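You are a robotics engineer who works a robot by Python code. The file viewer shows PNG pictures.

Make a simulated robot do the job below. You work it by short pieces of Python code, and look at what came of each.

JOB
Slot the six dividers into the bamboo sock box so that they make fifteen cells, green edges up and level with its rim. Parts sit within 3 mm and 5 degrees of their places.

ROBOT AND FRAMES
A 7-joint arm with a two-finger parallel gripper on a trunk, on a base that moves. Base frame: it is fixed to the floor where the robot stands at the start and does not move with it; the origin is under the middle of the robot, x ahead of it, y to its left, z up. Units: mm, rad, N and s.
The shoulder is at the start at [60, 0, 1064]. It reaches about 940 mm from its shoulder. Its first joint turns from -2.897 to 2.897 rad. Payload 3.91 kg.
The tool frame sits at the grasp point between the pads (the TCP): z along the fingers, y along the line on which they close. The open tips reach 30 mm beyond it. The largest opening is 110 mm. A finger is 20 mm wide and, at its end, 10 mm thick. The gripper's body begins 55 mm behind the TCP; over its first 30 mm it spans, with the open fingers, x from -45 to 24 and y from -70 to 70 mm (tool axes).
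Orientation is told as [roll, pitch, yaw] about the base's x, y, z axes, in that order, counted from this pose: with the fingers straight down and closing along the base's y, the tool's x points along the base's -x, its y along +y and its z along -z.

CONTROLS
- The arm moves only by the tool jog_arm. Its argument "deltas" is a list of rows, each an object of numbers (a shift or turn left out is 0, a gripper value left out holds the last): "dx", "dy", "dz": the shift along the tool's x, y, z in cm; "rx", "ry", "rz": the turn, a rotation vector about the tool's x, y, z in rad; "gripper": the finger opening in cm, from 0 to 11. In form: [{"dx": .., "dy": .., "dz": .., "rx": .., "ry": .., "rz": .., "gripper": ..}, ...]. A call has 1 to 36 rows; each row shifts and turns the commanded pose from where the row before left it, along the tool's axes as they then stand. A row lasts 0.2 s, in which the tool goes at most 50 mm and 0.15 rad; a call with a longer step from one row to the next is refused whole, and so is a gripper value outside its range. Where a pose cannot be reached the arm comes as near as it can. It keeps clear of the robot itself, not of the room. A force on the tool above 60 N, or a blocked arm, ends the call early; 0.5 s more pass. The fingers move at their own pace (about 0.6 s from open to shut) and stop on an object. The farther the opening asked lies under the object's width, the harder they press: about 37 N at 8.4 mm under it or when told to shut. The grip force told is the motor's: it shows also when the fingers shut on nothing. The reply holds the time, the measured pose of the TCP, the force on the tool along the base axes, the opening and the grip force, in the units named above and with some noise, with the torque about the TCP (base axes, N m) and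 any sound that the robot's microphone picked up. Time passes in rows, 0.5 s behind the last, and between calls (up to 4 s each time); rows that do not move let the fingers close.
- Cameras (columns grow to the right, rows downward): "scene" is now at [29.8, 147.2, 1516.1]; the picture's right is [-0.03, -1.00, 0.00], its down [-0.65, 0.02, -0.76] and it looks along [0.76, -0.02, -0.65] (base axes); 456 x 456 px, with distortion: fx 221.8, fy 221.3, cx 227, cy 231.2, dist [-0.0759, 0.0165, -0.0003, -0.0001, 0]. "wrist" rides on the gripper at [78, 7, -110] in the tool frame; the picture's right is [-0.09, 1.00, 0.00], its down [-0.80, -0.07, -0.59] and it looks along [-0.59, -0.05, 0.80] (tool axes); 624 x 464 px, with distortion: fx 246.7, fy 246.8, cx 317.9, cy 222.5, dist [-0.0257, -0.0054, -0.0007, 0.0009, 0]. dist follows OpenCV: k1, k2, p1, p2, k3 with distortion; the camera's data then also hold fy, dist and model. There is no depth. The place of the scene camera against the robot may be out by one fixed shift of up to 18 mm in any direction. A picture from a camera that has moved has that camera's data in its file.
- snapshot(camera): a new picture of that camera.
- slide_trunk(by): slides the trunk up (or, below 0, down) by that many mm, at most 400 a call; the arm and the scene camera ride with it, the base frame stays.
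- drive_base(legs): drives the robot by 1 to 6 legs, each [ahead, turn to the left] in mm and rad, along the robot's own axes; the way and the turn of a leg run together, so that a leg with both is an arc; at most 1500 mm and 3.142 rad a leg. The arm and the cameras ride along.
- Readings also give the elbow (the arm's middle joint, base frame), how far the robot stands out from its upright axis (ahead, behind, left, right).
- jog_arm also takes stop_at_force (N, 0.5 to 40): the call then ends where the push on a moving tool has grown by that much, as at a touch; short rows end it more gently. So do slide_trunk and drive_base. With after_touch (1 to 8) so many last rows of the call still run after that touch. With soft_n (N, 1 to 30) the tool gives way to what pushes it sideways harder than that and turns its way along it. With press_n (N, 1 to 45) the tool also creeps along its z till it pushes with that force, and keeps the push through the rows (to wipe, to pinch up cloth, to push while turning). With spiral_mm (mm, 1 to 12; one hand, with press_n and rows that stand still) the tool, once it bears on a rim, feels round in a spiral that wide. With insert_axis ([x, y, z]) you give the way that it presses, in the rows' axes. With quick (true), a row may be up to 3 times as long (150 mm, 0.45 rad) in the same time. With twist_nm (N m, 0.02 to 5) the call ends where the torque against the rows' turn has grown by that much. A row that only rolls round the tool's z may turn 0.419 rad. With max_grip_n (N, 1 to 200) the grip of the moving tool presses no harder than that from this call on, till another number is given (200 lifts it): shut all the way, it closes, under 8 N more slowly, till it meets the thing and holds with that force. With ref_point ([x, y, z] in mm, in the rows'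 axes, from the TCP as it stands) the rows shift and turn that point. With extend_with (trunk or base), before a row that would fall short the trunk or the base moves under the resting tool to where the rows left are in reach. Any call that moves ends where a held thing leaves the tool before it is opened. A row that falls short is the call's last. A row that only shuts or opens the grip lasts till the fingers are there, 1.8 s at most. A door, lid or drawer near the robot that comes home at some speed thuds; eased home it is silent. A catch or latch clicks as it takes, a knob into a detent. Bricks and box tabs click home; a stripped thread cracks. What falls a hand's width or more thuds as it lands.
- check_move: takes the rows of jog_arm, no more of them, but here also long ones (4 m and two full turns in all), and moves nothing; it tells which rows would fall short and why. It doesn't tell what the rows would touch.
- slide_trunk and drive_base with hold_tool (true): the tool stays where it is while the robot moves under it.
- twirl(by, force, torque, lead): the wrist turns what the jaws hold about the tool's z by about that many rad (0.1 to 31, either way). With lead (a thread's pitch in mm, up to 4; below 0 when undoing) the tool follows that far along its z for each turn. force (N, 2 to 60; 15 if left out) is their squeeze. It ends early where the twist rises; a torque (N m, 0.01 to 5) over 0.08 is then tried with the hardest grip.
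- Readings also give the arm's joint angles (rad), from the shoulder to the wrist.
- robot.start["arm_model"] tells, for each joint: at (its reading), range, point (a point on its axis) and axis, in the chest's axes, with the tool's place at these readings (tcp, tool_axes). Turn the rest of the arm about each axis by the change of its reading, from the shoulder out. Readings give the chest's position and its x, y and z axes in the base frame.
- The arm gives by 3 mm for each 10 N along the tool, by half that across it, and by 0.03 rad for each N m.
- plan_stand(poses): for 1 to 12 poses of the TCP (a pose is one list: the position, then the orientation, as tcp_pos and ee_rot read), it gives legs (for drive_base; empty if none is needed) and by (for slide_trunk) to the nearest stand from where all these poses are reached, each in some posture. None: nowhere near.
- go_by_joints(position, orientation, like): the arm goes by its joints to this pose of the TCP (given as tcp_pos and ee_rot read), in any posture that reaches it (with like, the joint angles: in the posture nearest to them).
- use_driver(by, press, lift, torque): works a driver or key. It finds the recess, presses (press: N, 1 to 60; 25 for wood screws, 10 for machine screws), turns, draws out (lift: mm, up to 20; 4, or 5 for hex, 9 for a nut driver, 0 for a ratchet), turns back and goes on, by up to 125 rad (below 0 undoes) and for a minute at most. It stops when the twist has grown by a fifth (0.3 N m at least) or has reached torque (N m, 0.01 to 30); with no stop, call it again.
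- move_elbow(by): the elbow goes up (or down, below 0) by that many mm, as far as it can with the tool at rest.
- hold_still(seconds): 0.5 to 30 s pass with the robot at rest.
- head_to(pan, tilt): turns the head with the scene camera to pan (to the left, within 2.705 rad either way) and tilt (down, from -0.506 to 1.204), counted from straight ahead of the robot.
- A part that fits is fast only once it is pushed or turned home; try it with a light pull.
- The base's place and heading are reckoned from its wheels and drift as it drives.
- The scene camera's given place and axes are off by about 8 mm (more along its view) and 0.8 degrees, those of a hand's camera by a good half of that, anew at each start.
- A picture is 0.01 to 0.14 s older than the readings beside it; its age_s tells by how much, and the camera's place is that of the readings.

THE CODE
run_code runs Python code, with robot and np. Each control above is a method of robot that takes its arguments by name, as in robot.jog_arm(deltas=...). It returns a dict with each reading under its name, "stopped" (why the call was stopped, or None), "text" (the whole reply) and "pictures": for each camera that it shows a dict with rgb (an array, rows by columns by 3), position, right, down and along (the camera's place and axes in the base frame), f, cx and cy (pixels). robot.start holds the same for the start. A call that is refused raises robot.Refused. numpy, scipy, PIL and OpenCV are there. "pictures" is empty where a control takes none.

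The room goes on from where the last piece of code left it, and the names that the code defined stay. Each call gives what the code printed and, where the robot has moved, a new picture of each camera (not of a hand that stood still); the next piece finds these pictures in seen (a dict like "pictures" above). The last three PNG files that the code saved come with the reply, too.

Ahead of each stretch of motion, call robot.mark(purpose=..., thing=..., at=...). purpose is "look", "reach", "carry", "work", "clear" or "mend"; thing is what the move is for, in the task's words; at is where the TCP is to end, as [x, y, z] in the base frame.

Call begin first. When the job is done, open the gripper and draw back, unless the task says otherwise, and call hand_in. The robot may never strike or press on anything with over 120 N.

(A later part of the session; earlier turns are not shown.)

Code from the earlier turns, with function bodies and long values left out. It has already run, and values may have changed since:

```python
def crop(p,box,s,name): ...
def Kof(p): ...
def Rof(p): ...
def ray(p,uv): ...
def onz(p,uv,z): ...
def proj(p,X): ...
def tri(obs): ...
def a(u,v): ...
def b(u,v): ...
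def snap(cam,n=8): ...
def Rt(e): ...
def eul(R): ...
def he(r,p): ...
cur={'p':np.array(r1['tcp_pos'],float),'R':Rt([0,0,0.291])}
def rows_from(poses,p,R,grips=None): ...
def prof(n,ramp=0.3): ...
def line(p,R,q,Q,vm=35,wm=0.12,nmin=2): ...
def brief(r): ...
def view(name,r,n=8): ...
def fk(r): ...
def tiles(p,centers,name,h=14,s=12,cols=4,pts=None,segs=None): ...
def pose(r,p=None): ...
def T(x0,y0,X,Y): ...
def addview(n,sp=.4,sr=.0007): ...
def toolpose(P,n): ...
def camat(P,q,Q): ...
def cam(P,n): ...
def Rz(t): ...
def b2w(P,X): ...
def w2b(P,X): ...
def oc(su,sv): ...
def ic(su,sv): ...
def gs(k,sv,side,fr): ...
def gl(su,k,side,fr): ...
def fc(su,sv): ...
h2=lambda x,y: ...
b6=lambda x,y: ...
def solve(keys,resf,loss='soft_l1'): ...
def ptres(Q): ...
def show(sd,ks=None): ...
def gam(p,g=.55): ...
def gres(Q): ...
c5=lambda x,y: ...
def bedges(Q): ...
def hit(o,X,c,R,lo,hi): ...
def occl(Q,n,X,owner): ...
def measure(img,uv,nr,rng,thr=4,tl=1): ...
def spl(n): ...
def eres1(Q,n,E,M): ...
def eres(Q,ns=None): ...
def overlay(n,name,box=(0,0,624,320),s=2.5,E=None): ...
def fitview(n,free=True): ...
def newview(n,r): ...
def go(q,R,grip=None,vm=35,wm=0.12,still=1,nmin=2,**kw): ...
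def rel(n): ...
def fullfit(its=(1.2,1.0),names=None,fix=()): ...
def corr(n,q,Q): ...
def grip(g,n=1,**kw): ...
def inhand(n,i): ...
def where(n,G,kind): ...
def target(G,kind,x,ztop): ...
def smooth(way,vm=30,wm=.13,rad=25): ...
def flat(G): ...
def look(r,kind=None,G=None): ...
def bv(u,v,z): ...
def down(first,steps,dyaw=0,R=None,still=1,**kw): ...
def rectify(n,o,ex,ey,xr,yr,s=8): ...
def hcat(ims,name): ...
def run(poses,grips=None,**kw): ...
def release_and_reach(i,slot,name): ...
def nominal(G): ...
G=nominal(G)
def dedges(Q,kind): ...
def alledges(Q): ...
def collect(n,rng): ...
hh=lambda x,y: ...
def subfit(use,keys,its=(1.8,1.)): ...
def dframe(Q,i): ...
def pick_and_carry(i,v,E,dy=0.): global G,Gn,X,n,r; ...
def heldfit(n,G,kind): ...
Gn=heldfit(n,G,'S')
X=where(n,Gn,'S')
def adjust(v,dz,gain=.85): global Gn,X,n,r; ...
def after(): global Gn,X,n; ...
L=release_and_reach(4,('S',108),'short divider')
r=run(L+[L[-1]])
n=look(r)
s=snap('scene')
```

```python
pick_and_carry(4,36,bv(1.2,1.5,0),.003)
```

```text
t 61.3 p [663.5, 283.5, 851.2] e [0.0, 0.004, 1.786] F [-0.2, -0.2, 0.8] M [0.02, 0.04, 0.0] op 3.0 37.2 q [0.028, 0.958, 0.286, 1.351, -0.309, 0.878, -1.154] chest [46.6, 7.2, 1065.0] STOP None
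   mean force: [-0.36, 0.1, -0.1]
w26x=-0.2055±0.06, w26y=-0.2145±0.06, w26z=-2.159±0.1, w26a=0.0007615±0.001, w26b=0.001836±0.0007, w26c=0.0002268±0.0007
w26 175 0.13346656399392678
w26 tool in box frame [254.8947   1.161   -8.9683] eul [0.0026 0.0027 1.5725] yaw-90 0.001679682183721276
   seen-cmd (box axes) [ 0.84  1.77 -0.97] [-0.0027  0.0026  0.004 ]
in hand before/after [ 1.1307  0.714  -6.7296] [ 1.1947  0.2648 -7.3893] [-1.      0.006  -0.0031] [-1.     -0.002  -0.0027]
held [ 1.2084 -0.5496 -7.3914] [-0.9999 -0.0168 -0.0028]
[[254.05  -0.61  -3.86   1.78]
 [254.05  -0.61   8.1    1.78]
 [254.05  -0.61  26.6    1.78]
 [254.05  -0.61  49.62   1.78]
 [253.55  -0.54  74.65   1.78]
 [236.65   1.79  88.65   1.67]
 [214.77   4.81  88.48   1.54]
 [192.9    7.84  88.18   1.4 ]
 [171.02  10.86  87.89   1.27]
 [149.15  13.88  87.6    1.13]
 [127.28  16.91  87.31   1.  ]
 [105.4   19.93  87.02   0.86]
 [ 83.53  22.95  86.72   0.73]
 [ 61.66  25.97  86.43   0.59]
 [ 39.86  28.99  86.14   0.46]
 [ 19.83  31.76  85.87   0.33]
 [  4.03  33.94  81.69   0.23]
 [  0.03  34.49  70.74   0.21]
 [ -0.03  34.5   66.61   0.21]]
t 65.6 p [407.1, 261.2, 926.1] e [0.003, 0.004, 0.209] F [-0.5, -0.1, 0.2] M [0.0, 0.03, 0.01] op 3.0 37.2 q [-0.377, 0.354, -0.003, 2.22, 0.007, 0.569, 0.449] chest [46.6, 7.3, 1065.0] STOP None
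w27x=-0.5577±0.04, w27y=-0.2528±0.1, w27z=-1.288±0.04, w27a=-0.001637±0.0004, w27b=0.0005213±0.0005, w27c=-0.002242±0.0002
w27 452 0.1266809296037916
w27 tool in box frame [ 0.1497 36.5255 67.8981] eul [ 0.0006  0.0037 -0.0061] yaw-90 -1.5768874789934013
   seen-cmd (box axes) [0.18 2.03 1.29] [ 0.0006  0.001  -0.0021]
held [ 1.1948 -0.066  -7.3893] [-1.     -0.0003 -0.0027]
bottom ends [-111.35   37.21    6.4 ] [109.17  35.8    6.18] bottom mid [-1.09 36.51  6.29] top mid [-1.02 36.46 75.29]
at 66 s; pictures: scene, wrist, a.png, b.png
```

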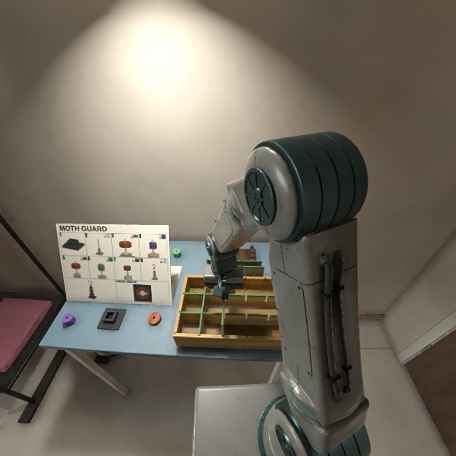

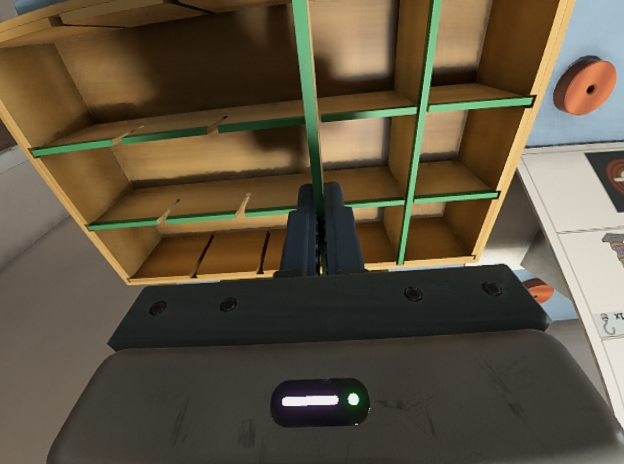

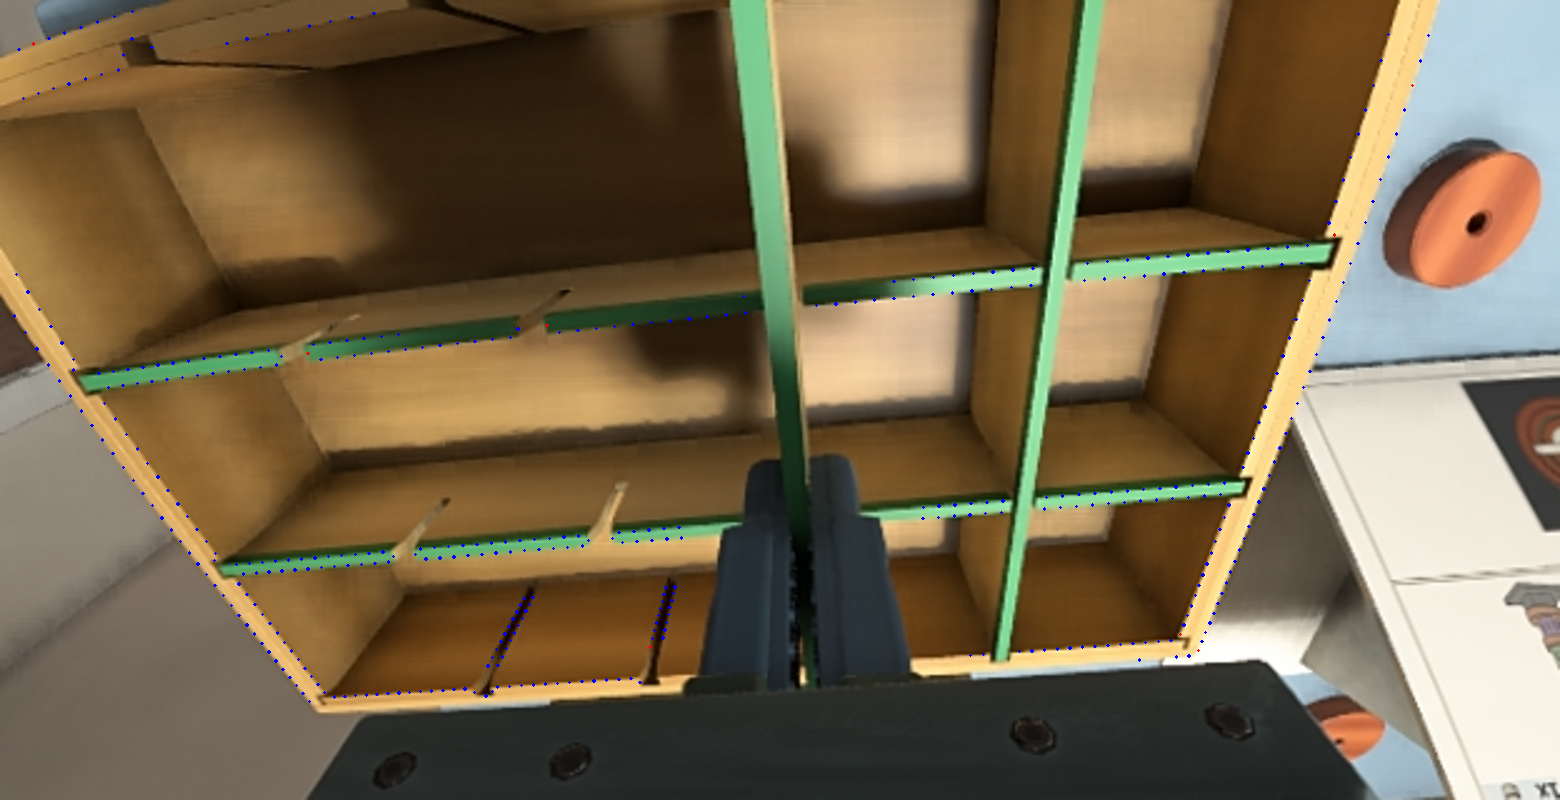

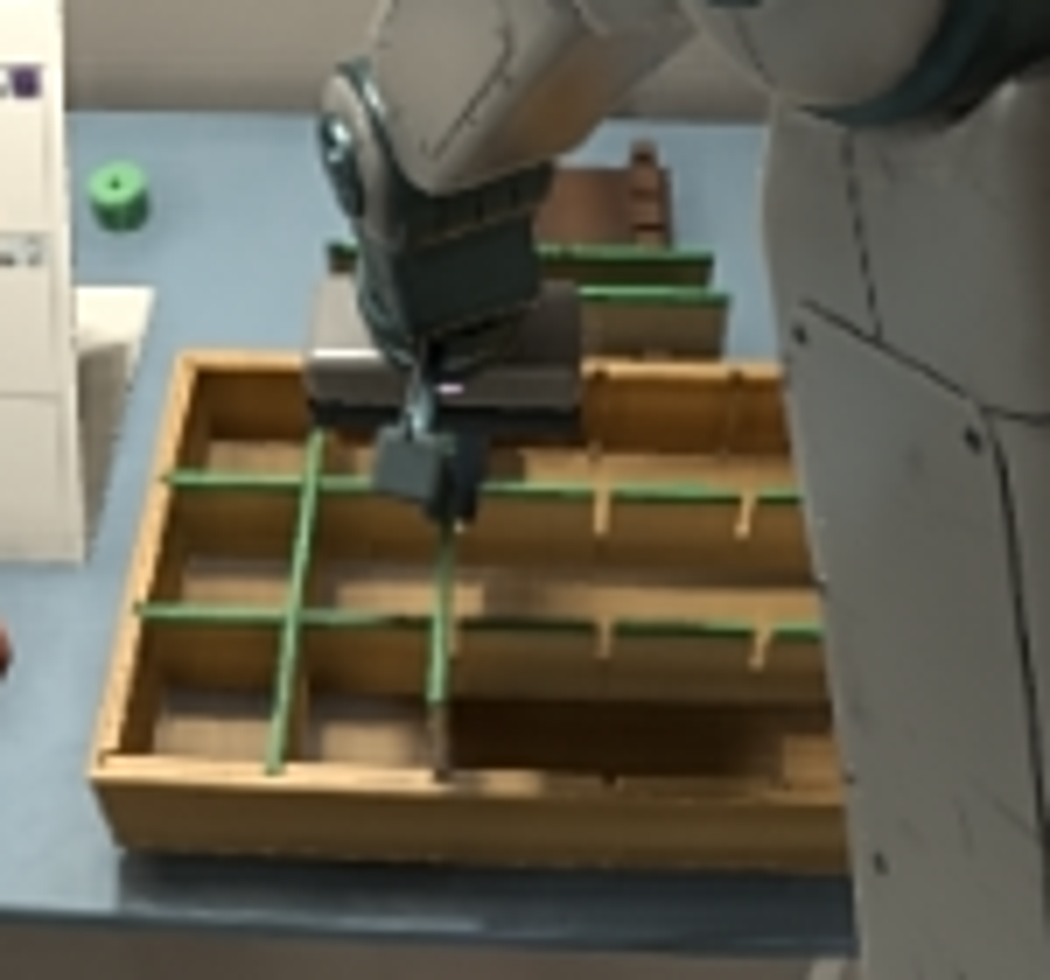

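```python
G=(G[0]+[0,0,.6],G[1]);adjust(36.2,3.0,gain=1.)
```

```text
t 66.3 p [408.8, 262.9, 923.5] e [0.003, 0.004, 0.21] F [0.6, -1.0, -0.4] M [0.01, -0.01, -0.02] op 3.0 37.0 q [-0.374, 0.363, -0.003, 2.22, 0.007, 0.56, 0.445] chest [46.6, 7.3, 1065.0] STOP None
w28x=-0.3855±0.04, w28y=-0.2672±0.09, w28z=-0.8794±0.04, w28a=-0.001266±0.0004, w28b=-0.000248±0.0005, w28c=-0.002139±0.0002
w28 444 0.12024883474082407
w28 tool in box frame [ 1.5326 35.9537 64.9905] eul [ 0.0008  0.003  -0.0051] yaw-90 -1.5759275171694977
   seen-cmd (box axes) [0.47 1.76 1.38] [ 0.0008  0.0002 -0.0043]
held [ 1.1949 -0.1341 -6.7893] [-1.     -0.0011 -0.0027]
bottom ends [-109.92   36.56    2.81] [110.6   35.19   2.76] bottom mid [ 0.34 35.87  2.78] top mid [ 0.36 35.82 71.78]
at 66 s; pictures: scene, wrist
```

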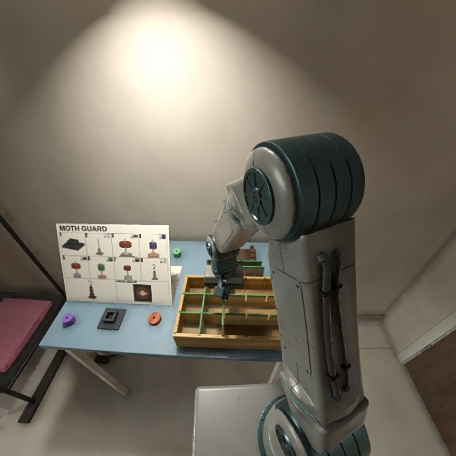

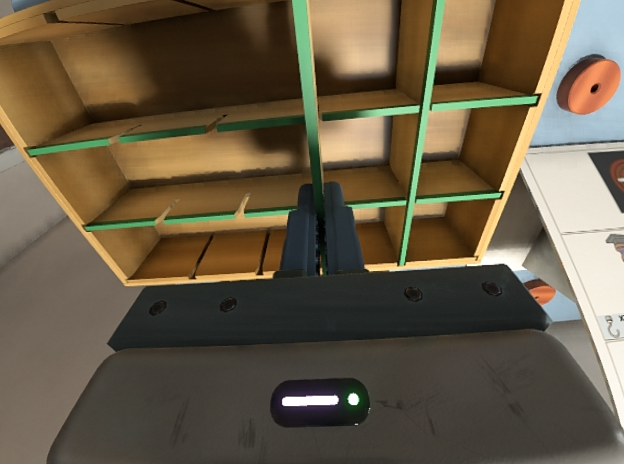

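```python
r=down(bv(0,.1,-1.5),[2,2,2,2,3,4,4,4],dyaw=.002,still=0,stop_at_force=7);after()
```

```text
t 68.6 p [407.9, 261.2, 898.1] e [0.004, 0.003, 0.211] F [-0.3, 1.9, 1.0] M [0.08, 0.08, 0.02] op 3.0 36.8 q [-0.368, 0.422, 0.0, 2.232, 0.01, 0.485, 0.436] chest [46.5, 7.3, 1065.1] STOP None
w29x=-0.7779±0.03, w29y=-0.2683±0.1, w29z=-1.508±0.04, w29a=-0.0007581±0.0004, w29b=0.0003814±0.0006, w29c=-0.001853±0.0002
w29 343 0.08556757396768112
w29 tool in box frame [ 1.5733 35.3217 39.0195] eul [ 0.0043  0.0012 -0.0024] yaw-90 -1.5731848799435257
   seen-cmd (box axes) [ 0.51  1.03 -0.09] [ 0.0043 -0.0016 -0.0036]
held [ 1.1947 -0.1394 -6.7893] [-1.      0.     -0.0027]
bottom ends [-109.77   35.71  -23.36] [110.76  35.19 -23.02] bottom mid [  0.5   35.45 -23.19] top mid [ 0.39 35.16 45.81]
at 69 s; pictures: scene, wrist, b.png
```

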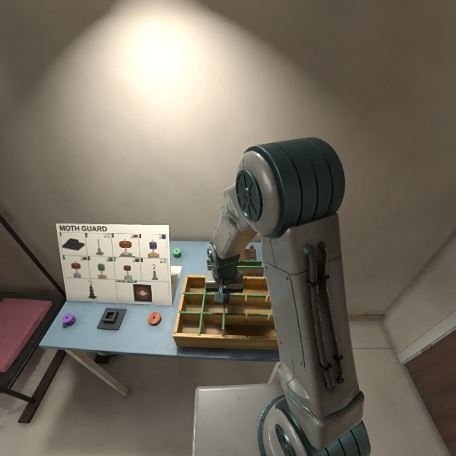

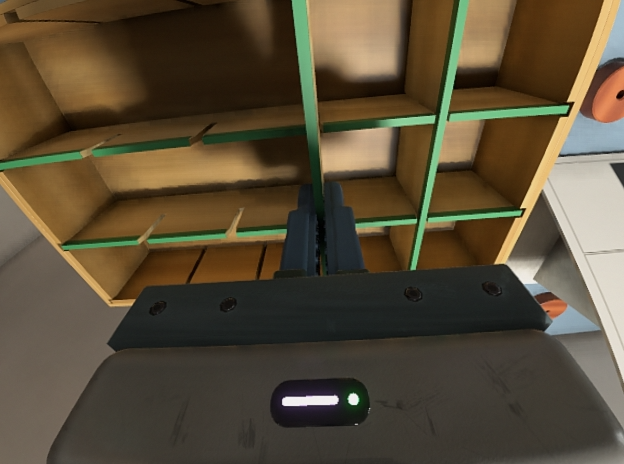

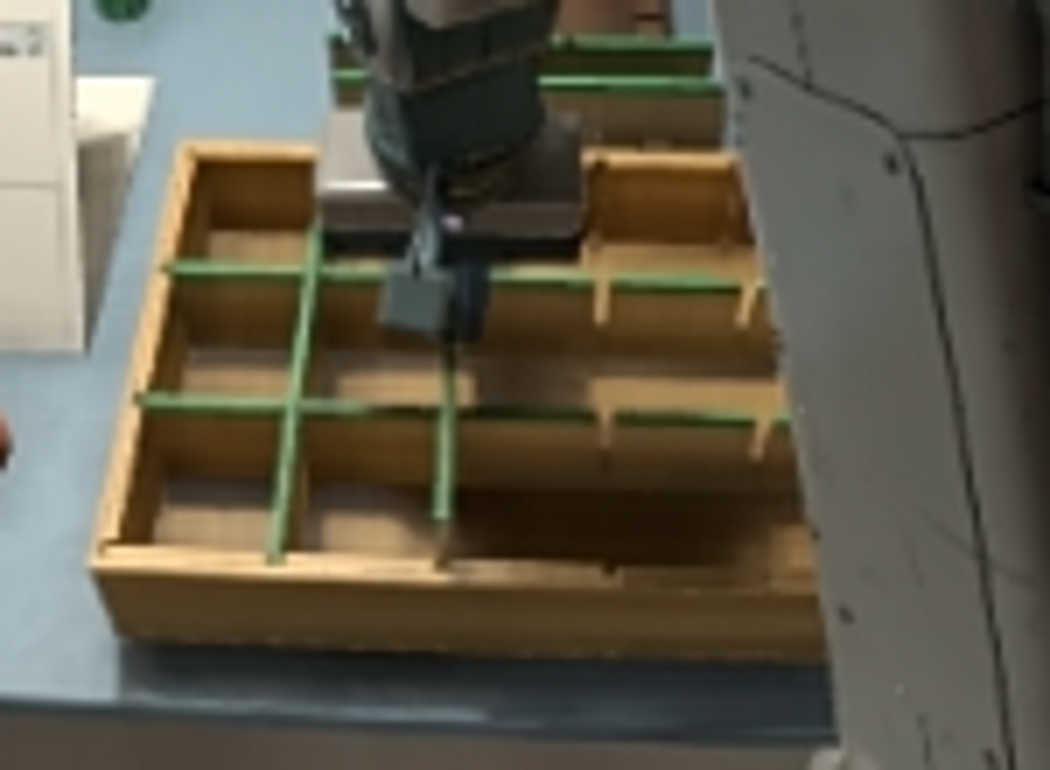

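```python
def home(v,extra=2.0):
    global r
    e=(X[2]+X[3])/2-[0,v,0];tot=X[3][2]+extra
    st=np.array([4,4,3,3,3,4,5,5,5,5,3.5,2,1.3,1.2]);st*=tot/st.sum()
    r=down(bv(-.8*e[0],-.9*e[1],-st[0]),list(st[1:]),still=1,stop_at_force=11);after()
home(36.1)
```

```text
t 71.8 p [409.1, 262.5, 852.7] e [0.002, 0.004, 0.212] F [-0.5, -3.1, 1.2] M [-0.02, 0.01, 0.04] op 3.0 37.0 q [-0.375, 0.539, -0.003, 2.234, 0.009, 0.372, 0.445] chest [46.6, 7.0, 1065.1] STOP None
w30x=-1.054±0.05, w30y=0.6045±0.07, w30z=-1.542±0.05, w30a=-0.001566±0.0006, w30b=-0.002634±0.001, w30c=0.0001799±0.0003
w30 170 0.12561811634561978
w30 tool in box frame [ 1.4838 36.946  -6.681 ] eul [-0.0013  0.0015 -0.0031] yaw-90 -1.573893315184336
   seen-cmd (box axes) [0.77 1.94 2.02] [-0.0013 -0.0012 -0.0043]
held [ 1.1947 -0.0167 -6.7893] [-1.      0.0033 -0.0027]
bottom ends [-109.88   36.83  -69.02] [110.64  36.87 -68.76] bottom mid [  0.38  36.85 -68.89] top mid [ 0.3  36.94  0.11]
at 72 s; pictures: scene, wrist, b.png
```

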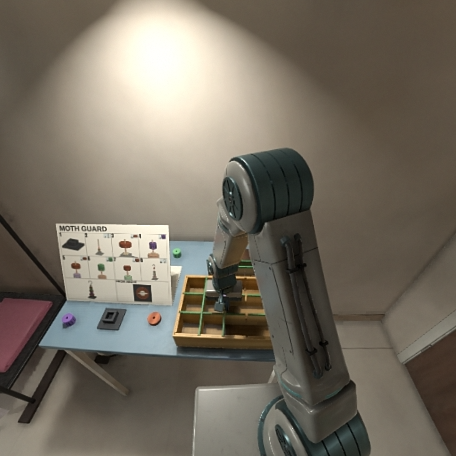

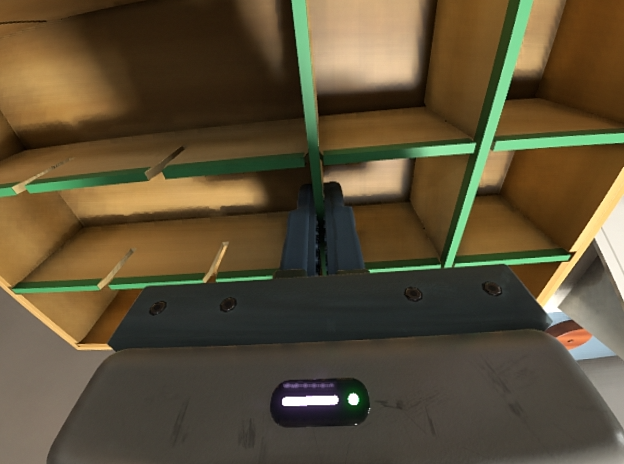

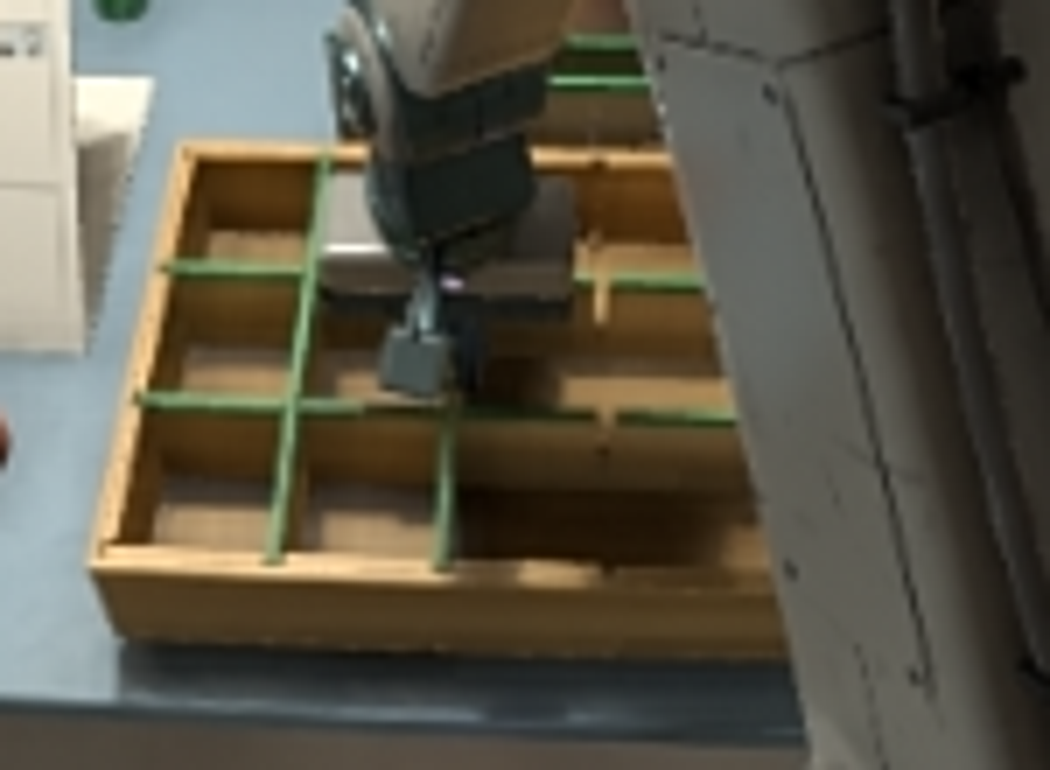

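```python
OFF=bv(1.1,1.2,0.3)
L=release_and_reach(2,('S',36),'short divider')
r=run(L+[L[-1]]);n=look(r);overlay(n,'a.png');npre=n;print(inhand(n,2))
s=snap('scene');crop(s,(160,225,310,365),7,'b.png')
```

```text
t 72.5 p [409.3, 264.8, 853.0] e [0.002, 0.004, 0.214] F [-0.3, 0.0, 0.3] M [0.0, 0.01, 0.02] op 16.0 0.1 q [-0.377, 0.539, -0.003, 2.234, 0.009, 0.372, 0.445] chest [46.6, 7.3, 1065.0] STOP None
   mean force: [-0.14, -1.13, 0.5]
[[  0.71  35.01  -4.89   0.22]
 [  0.71  35.01   6.2    0.22]
 [  0.71  35.01  23.59   0.22]
 [  0.71  35.01  45.74   0.22]
 [ 10.28  33.57  65.54   0.29]
 [ 26.11  31.19  68.22   0.42]
 [ 41.93  28.82  68.36   0.55]
 [ 57.76  26.44  68.5    0.68]
 [ 73.59  24.06  68.64   0.8 ]
 [ 89.41  21.69  68.78   0.93]
 [105.24  19.31  68.92   1.06]
 [121.07  16.93  69.06   1.19]
 [136.89  14.56  69.2    1.32]
 [152.72  12.18  69.34   1.44]
 [168.55   9.8   69.48   1.57]
 [184.37   7.42  67.     1.7 ]
 [193.8    6.01  47.14   1.77]
 [193.8    6.01  25.     1.77]
 [193.8    6.01   7.61   1.77]
 [193.8    6.01  -3.49   1.77]
 [193.8    6.01  -7.3    1.77]]
t 77.2 p [603.9, 274.8, 852.7] e [0.002, 0.003, 1.773] F [-1.1, -0.1, 0.1] M [0.01, 0.01, -0.01] op 16.0 0.0 q [0.038, 0.838, 0.309, 1.616, -0.342, 0.744, -1.052] chest [46.7, 7.3, 1065.0] STOP None
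w31x=-0.7869±0.03, w31y=-0.1787±0.04, w31z=-1.521±0.07, w31a=0.0004456±0.0007, w31b=0.000392±0.0004, w31c=0.002534±0.0005
w31 204 0.25423896794911793
w31 tool in box frame [193.7399   6.8364  -7.378 ] eul [0.0026 0.0016 1.5613] yaw-90 -0.009536943220648908
   seen-cmd (box axes) [-0.06  0.83 -0.08] [-0.0016  0.0026  0.0002]
(array([-0.3729, -1.1461, -5.8065]), array([[-0.0018, -1.    ,  0.0016],
       [-1.    ,  0.0018,  0.0026],
       [-0.0026, -0.0016, -1.    ]]))
at 77 s; pictures: scene, wrist, a.png, b.png
```

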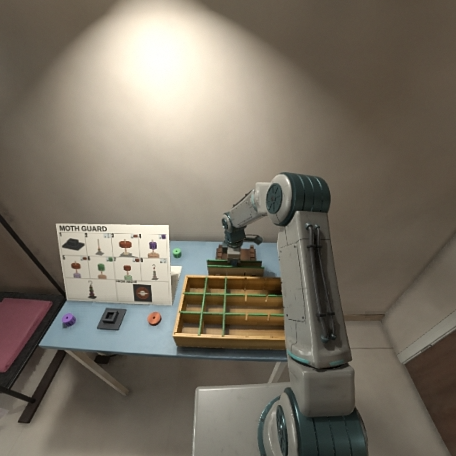

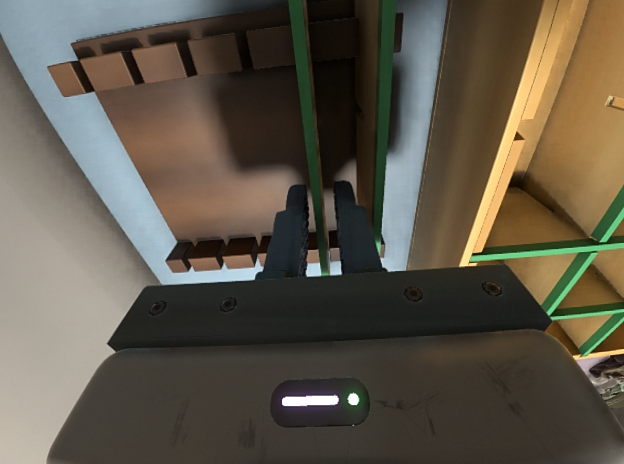

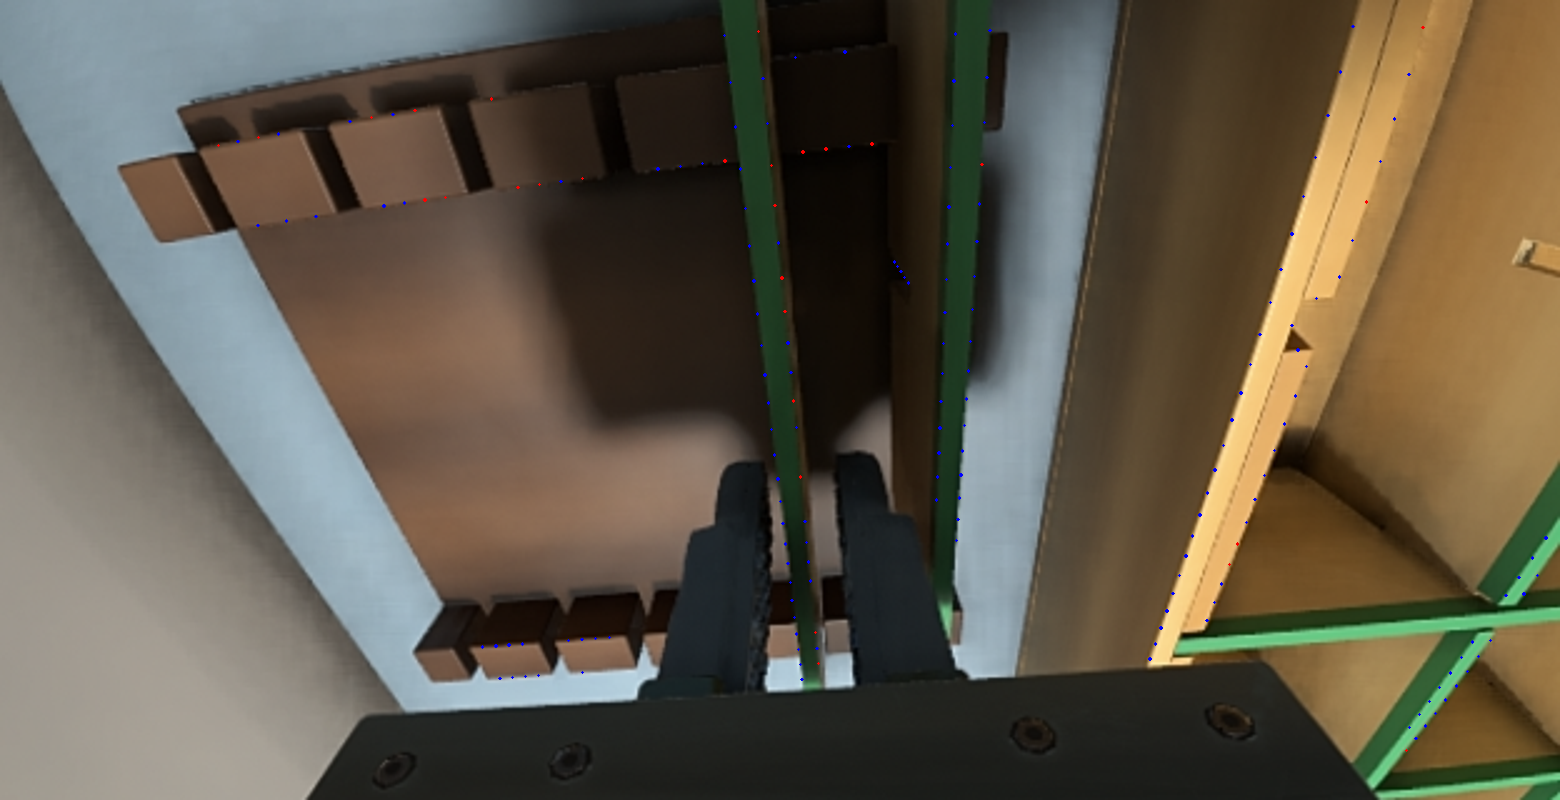

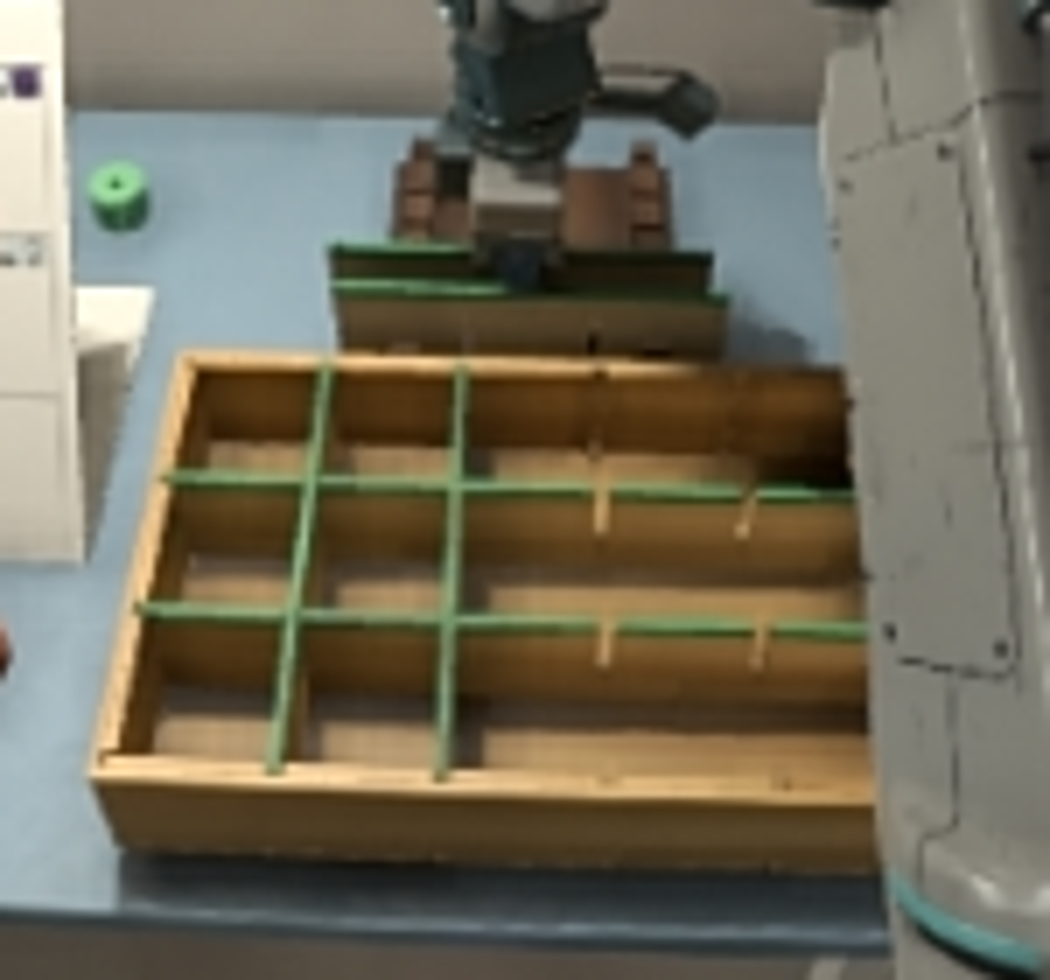

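```python
SHIFT=[np.zeros(3)]
def grip(g,n=1,**kw):
    p=cur['p']+SHIFT[0];SHIFT[0]=np.zeros(3);return run([(p,cur['R'])]*n,[g]*n,**kw)
SHIFT[0]=bv(.8,0,0)
pick_and_carry(2,-36,bv(.4,1.6,1.3),-.002)
```

```text
t 78.0 p [603.2, 275.1, 852.8] e [0.002, 0.002, 1.775] F [-0.8, -0.5, -0.4] M [0.03, 0.04, 0.07] op 3.0 37.1 q [0.038, 0.84, 0.311, 1.613, -0.342, 0.745, -1.056] chest [46.6, 7.2, 1065.0] STOP None
w32x=0.5545±0.05, w32y=-1.261±0.04, w32z=-1.224±0.08, w32a=-0.002839±0.0009, w32b=0.001609±0.0004, w32c=0.002361±0.0006
w32 170 0.23844378338522582
w32 tool in box frame [194.9788   6.3083  -7.0924] eul [0.0044 0.0031 1.5649] yaw-90 -0.005875997219895179
   seen-cmd (box axes) [0.37 0.3  0.21] [-0.0031  0.0044  0.0039]
in hand before/after [-0.3729 -1.1461 -5.8065] [-0.8817  0.1036 -5.5197] [-1.      0.0018 -0.0016] [-1.     -0.0019 -0.0032]
held [-0.8821  0.0114 -5.5201] [-1.      0.0043 -0.0031]
[[194.6    6.01  -3.22   1.77]
 [194.6    6.01   8.57   1.77]
 [194.6    6.01  26.79   1.77]
 [194.6    6.01  49.47   1.77]
 [194.29   5.94  74.14   1.77]
 [180.86   2.95  88.9    1.67]
 [164.11  -0.78  89.15   1.53]
 [147.36  -4.51  88.85   1.4 ]
 [130.61  -8.24  88.55   1.27]
 [113.86 -11.96  88.25   1.13]
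 [ 97.11 -15.69  87.95   1.  ]
 [ 80.37 -19.42  87.65   0.87]
 [ 63.62 -23.15  87.35   0.73]
 [ 46.87 -26.88  87.05   0.6 ]
 [ 30.18 -30.59  86.75   0.47]
 [ 14.84 -34.01  86.47   0.34]
 [  2.51 -36.75  82.09   0.25]
 [ -1.25 -37.59  71.26   0.22]
 [ -1.3  -37.6   67.18   0.21]]
t 82.4 p [421.4, 191.9, 927.0] e [0.004, 0.004, 0.216] F [0.1, 0.5, 0.1] M [-0.03, 0.01, 0.04] op 3.0 37.2 q [-0.164, 0.307, 0.03, 2.304, -0.005, 0.534, 0.274] chest [46.7, 7.3, 1065.0] STOP None
w33x=-0.4425±0.05, w33y=-0.8789±0.1, w33z=-1.628±0.04, w33a=3.223e-05±0.0004, w33b=-0.0003439±0.0005, w33c=0.0002639±0.0002
w33 409 0.1096862192225063
w33 tool in box frame [ -0.9155 -36.605   67.3001] eul [0.0051 0.0046 0.0009] yaw-90 -1.5699165945950975
   seen-cmd (box axes) [0.38 0.99 0.12] [ 0.0051  0.0014 -0.0001]
held [-0.8816 -0.1309 -5.5197] [-1.     -0.0011 -0.0032]
bottom ends [-110.37  -36.39    3.97] [110.16 -36.43   3.66] bottom mid [ -0.11 -36.41   3.82] top mid [ -0.01 -36.76  72.81]
at 82 s; pictures: scene, wrist, a.png, b.png
```

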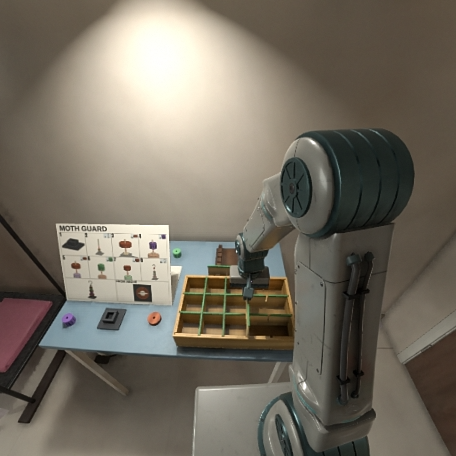

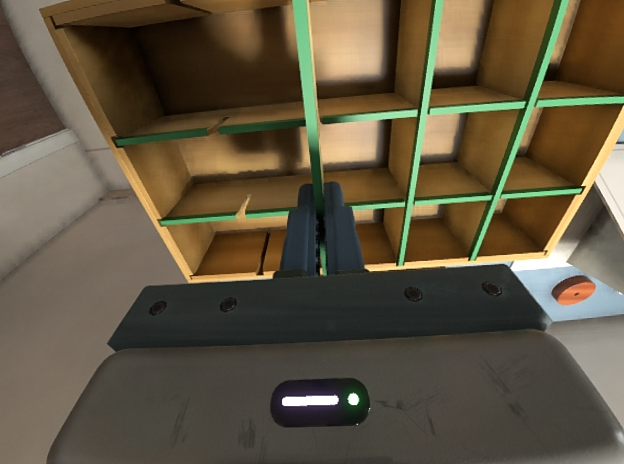

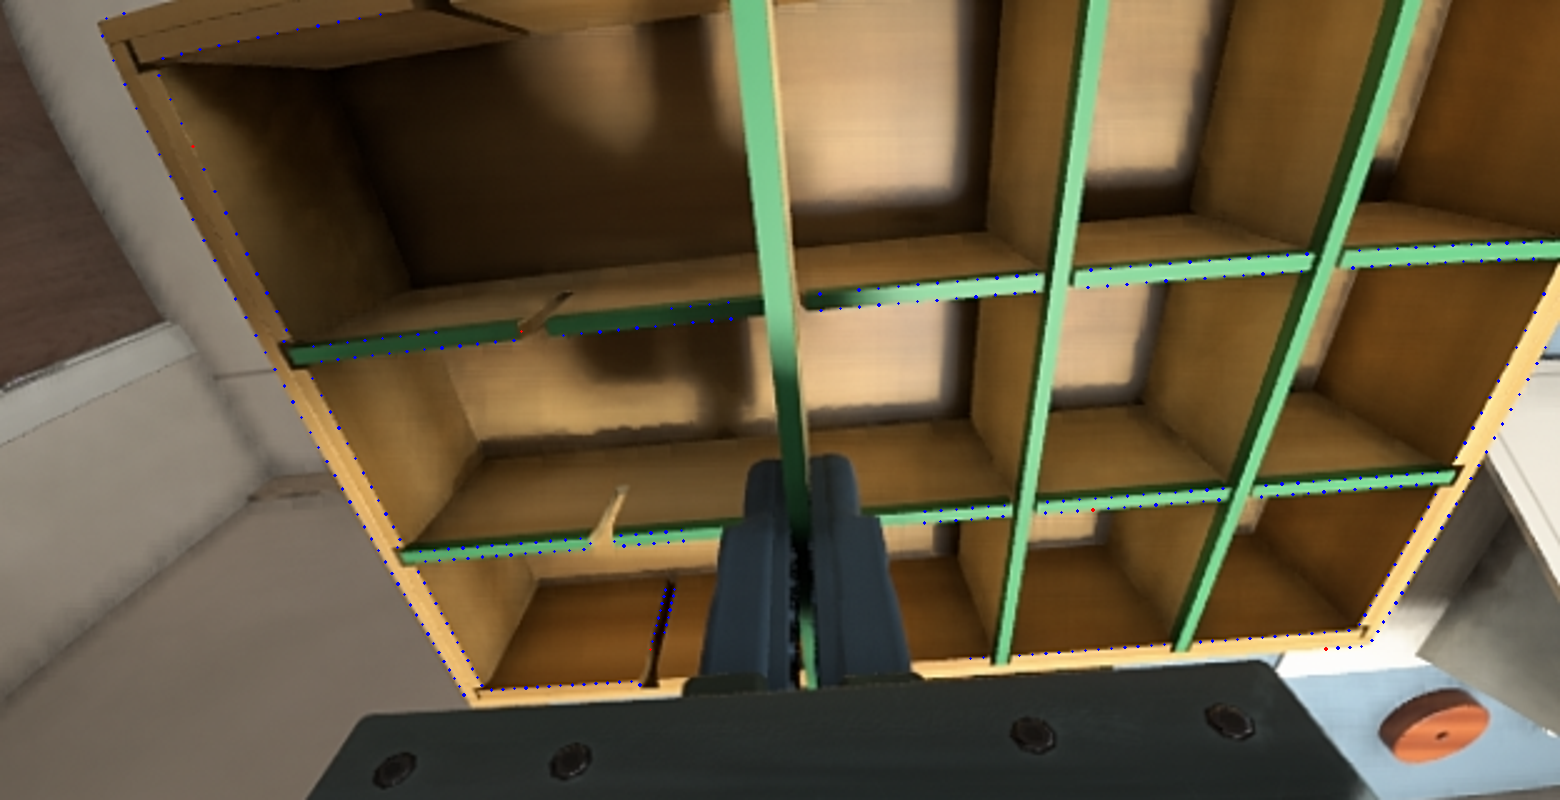

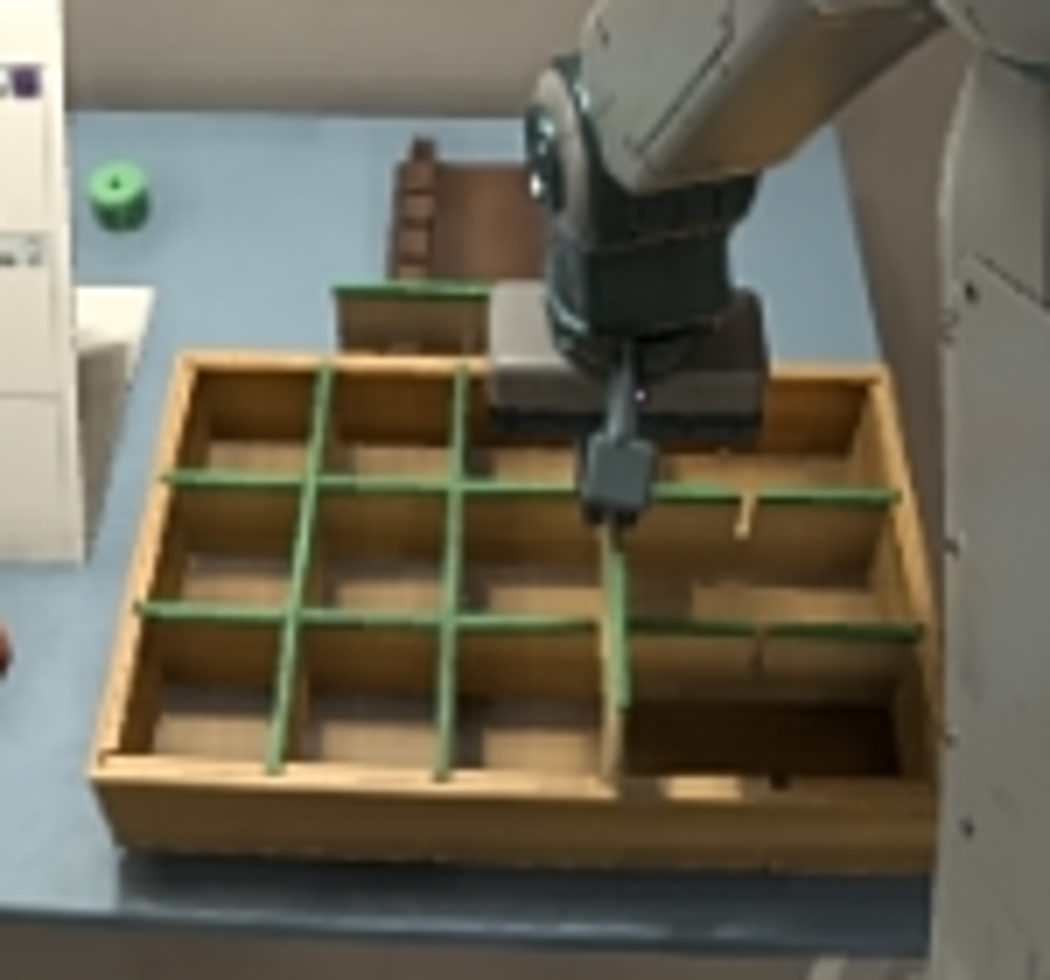

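```python
r=down(bv(.2,.4,-1.5),[2,2,2,2,3,4,4,4],still=0,stop_at_force=7);after()
```

```text
t 84.6 p [421.6, 191.6, 902.1] e [0.004, 0.002, 0.216] F [1.7, 1.0, -1.1] M [0.02, -0.08, 0.03] op 3.0 36.6 q [-0.169, 0.367, 0.026, 2.318, -0.009, 0.459, 0.279] chest [47.0, 7.3, 1065.0] STOP None
w34x=-0.916±0.04, w34y=-0.2903±0.1, w34z=-0.5609±0.04, w34a=-0.0006501±0.0004, w34b=0.0009425±0.0007, w34c=0.001041±0.0002
w34 325 0.09872952706454748
w34 tool in box frame [ -1.336  -36.0832  43.8725] eul [0.0043 0.0046 0.0011] yaw-90 -1.5697410833417875
   seen-cmd (box axes) [-0.24  1.12  1.19] [0.0043 0.0015 0.    ]
held [-0.8814 -0.1491 -5.5197] [-1.     -0.0018 -0.0032]
bottom ends [-110.79  -35.87  -19.45] [109.73 -36.04 -19.77] bottom mid [ -0.53 -35.96 -19.61] top mid [ -0.43 -36.26  49.39]
at 85 s; pictures: scene, wrist, b.png
```

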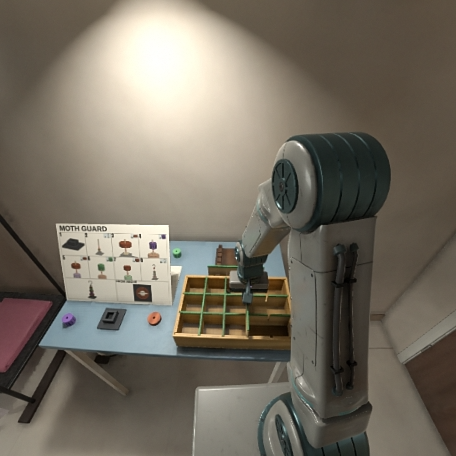

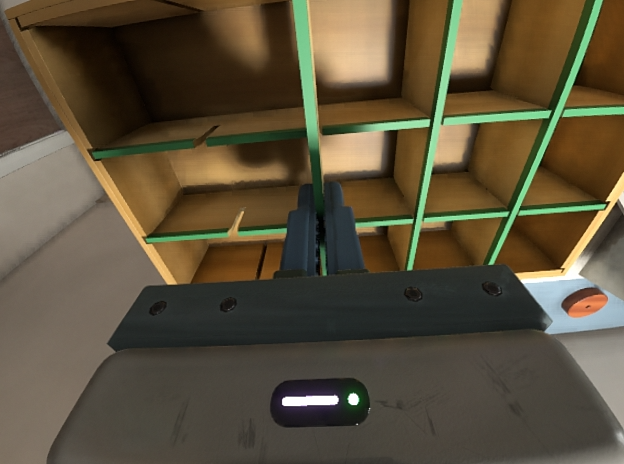

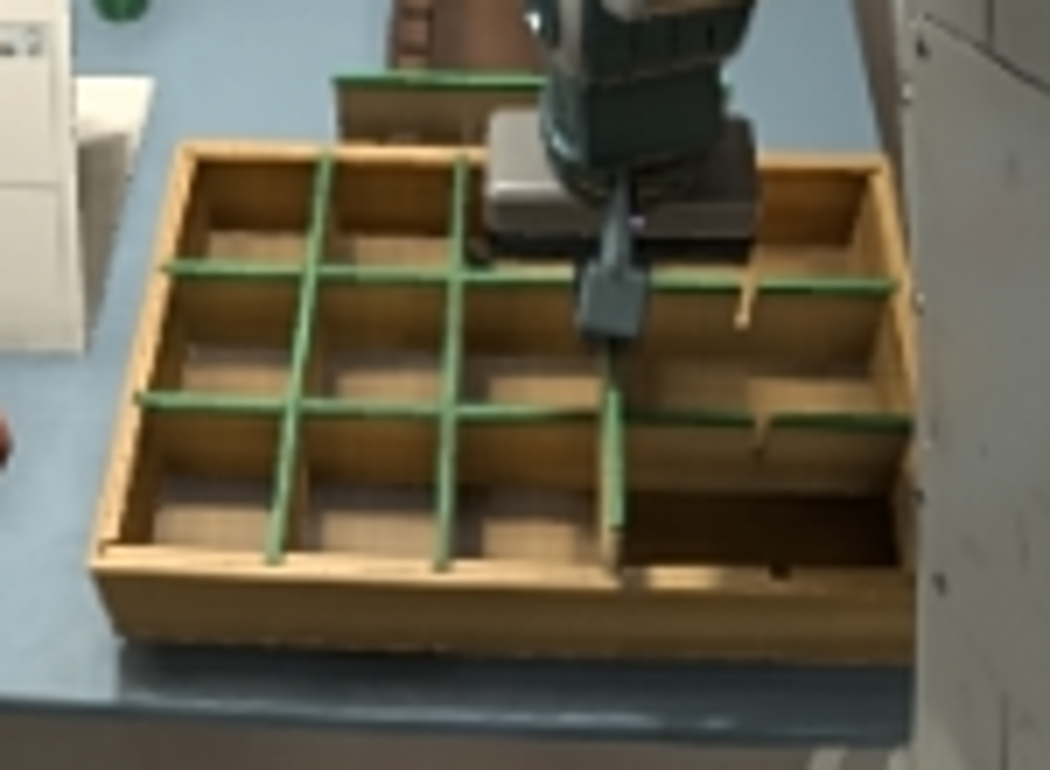

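```python
home(-36.0,1.8)
```

```text
t 87.8 p [423.9, 192.8, 853.3] e [0.005, 0.001, 0.214] F [1.6, -0.9, 9.4] M [0.0, -0.04, -0.01] op 3.0 37.0 q [-0.175, 0.499, 0.019, 2.323, -0.014, 0.321, 0.281] chest [46.3, 7.0, 1065.2] STOP None
w35x=-0.9157±0.06, w35y=0.5817±0.06, w35z=-0.908±0.06, w35a=-0.001538±0.0003, w35b=-0.0001904±0.001, w35c=-0.002375±0.0003
w35 163 0.12737744643362886
w35 tool in box frame [ -0.276  -35.0935  -4.6367] eul [ 0.003   0.002  -0.0017] yaw-90 -1.5725154388546498
   seen-cmd (box axes) [0.44 2.01 3.87] [ 0.003  -0.0012 -0.0027]
held [-0.8815  0.0596 -5.5197] [-1.      0.0038 -0.0032]
bottom ends [-109.56  -35.07  -68.25] [110.96 -34.62 -67.98] bottom mid [  0.7  -34.84 -68.12] top mid [  0.62 -35.05   0.88]
at 88 s; pictures: scene, wrist, b.png
```

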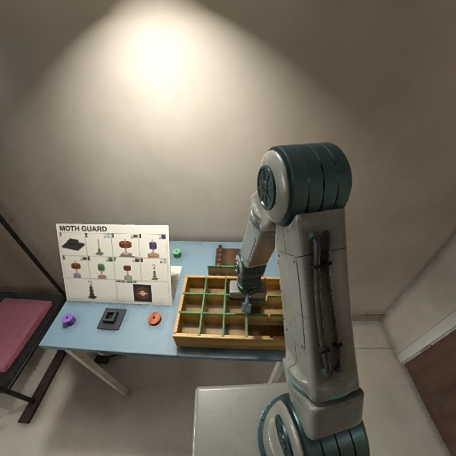

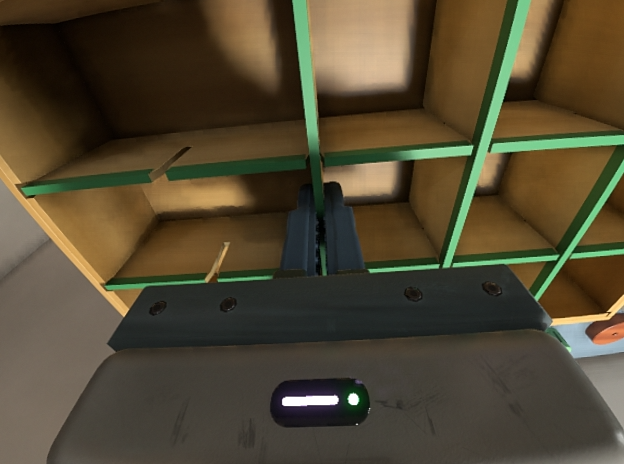

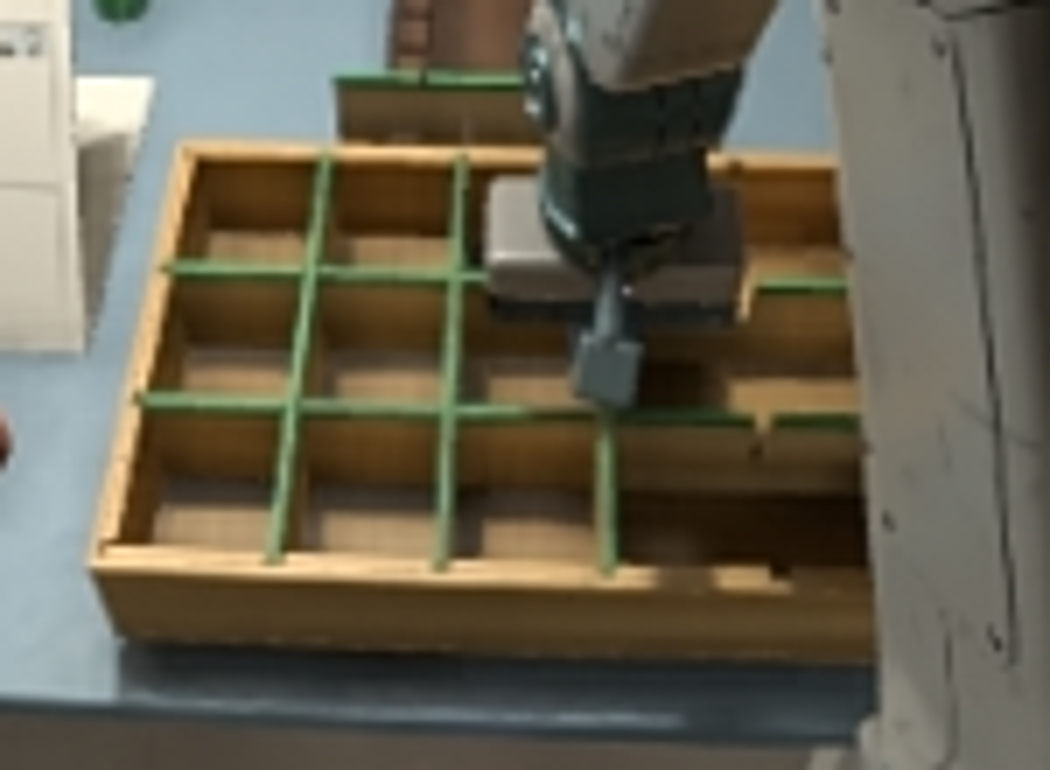

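```python
OFF=bv(.3,.8,0.)
L=release_and_reach(1,('S',-36),'short divider')
r=run(L+[L[-1]]);n=look(r);overlay(n,'a.png');npre=n;print(inhand(n,1))
s=snap('scene');crop(s,(160,225,310,365),7,'b.png')
```

```text
t 88.7 p [423.9, 192.9, 853.2] e [0.003, 0.001, 0.214] F [0.6, -0.7, -0.6] M [0.03, 0.01, 0.0] op 15.9 0.0 q [-0.178, 0.497, 0.017, 2.323, -0.014, 0.321, 0.283] chest [46.6, 7.2, 1065.0] STOP None
   mean force: [-0.25, -0.25, 0.36]
[[ -0.72 -37.1   -4.7    0.21]
 [ -0.72 -37.1    6.38   0.21]
 [ -0.72 -37.1   23.74   0.21]
 [ -0.72 -37.1   45.85   0.21]
 [  8.01 -35.19  65.21   0.3 ]
 [ 21.47 -32.25  68.27   0.43]
 [ 34.92 -29.3   68.43   0.55]
 [ 48.38 -26.36  68.59   0.68]
 [ 61.84 -23.41  68.76   0.81]
 [ 75.3  -20.47  68.92   0.94]
 [ 88.75 -17.52  69.08   1.06]
 [102.21 -14.58  69.25   1.19]
 [115.67 -11.63  69.41   1.32]
 [129.12  -8.68  69.57   1.45]
 [142.58  -5.74  69.73   1.57]
 [156.04  -2.79  66.84   1.7 ]
 [164.54  -0.93  47.36   1.78]
 [164.54  -0.93  25.25   1.78]
 [164.54  -0.93   7.88   1.78]
 [164.54  -0.93  -3.19   1.78]
 [164.54  -0.93  -7.     1.78]]
t 93.4 p [574.9, 261.7, 853.1] e [-0.003, -0.001, 1.785] F [-0.4, -0.3, 1.0] M [0.0, 0.04, -0.01] op 15.9 0.0 q [0.063, 0.782, 0.328, 1.744, -0.37, 0.675, -1.025] chest [46.6, 7.2, 1065.0] STOP None
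w36x=0.07602±0.03, w36y=-0.1092±0.07, w36z=-1.939±0.06, w36a=-0.001455±0.0006, w36b=0.001371±0.0004, w36c=3.738e-05±0.0006
w36 187 0.16831266204465023
w36 tool in box frame [164.3428   0.0687  -7.2615] eul [-0.0001 -0.0001  1.5702] yaw-90 -0.0006152513539317006
   seen-cmd (box axes) [-0.19  1.   -0.26] [ 0.0001 -0.0001  0.0017]
(array([ 0.201 , -0.4943, -5.6864]), array([[-0.0003, -1.    , -0.0001],
       [-1.    ,  0.0003, -0.0001],
       [ 0.0001,  0.0001, -1.    ]]))
at 93 s; pictures: scene, wrist, a.png, b.png
```

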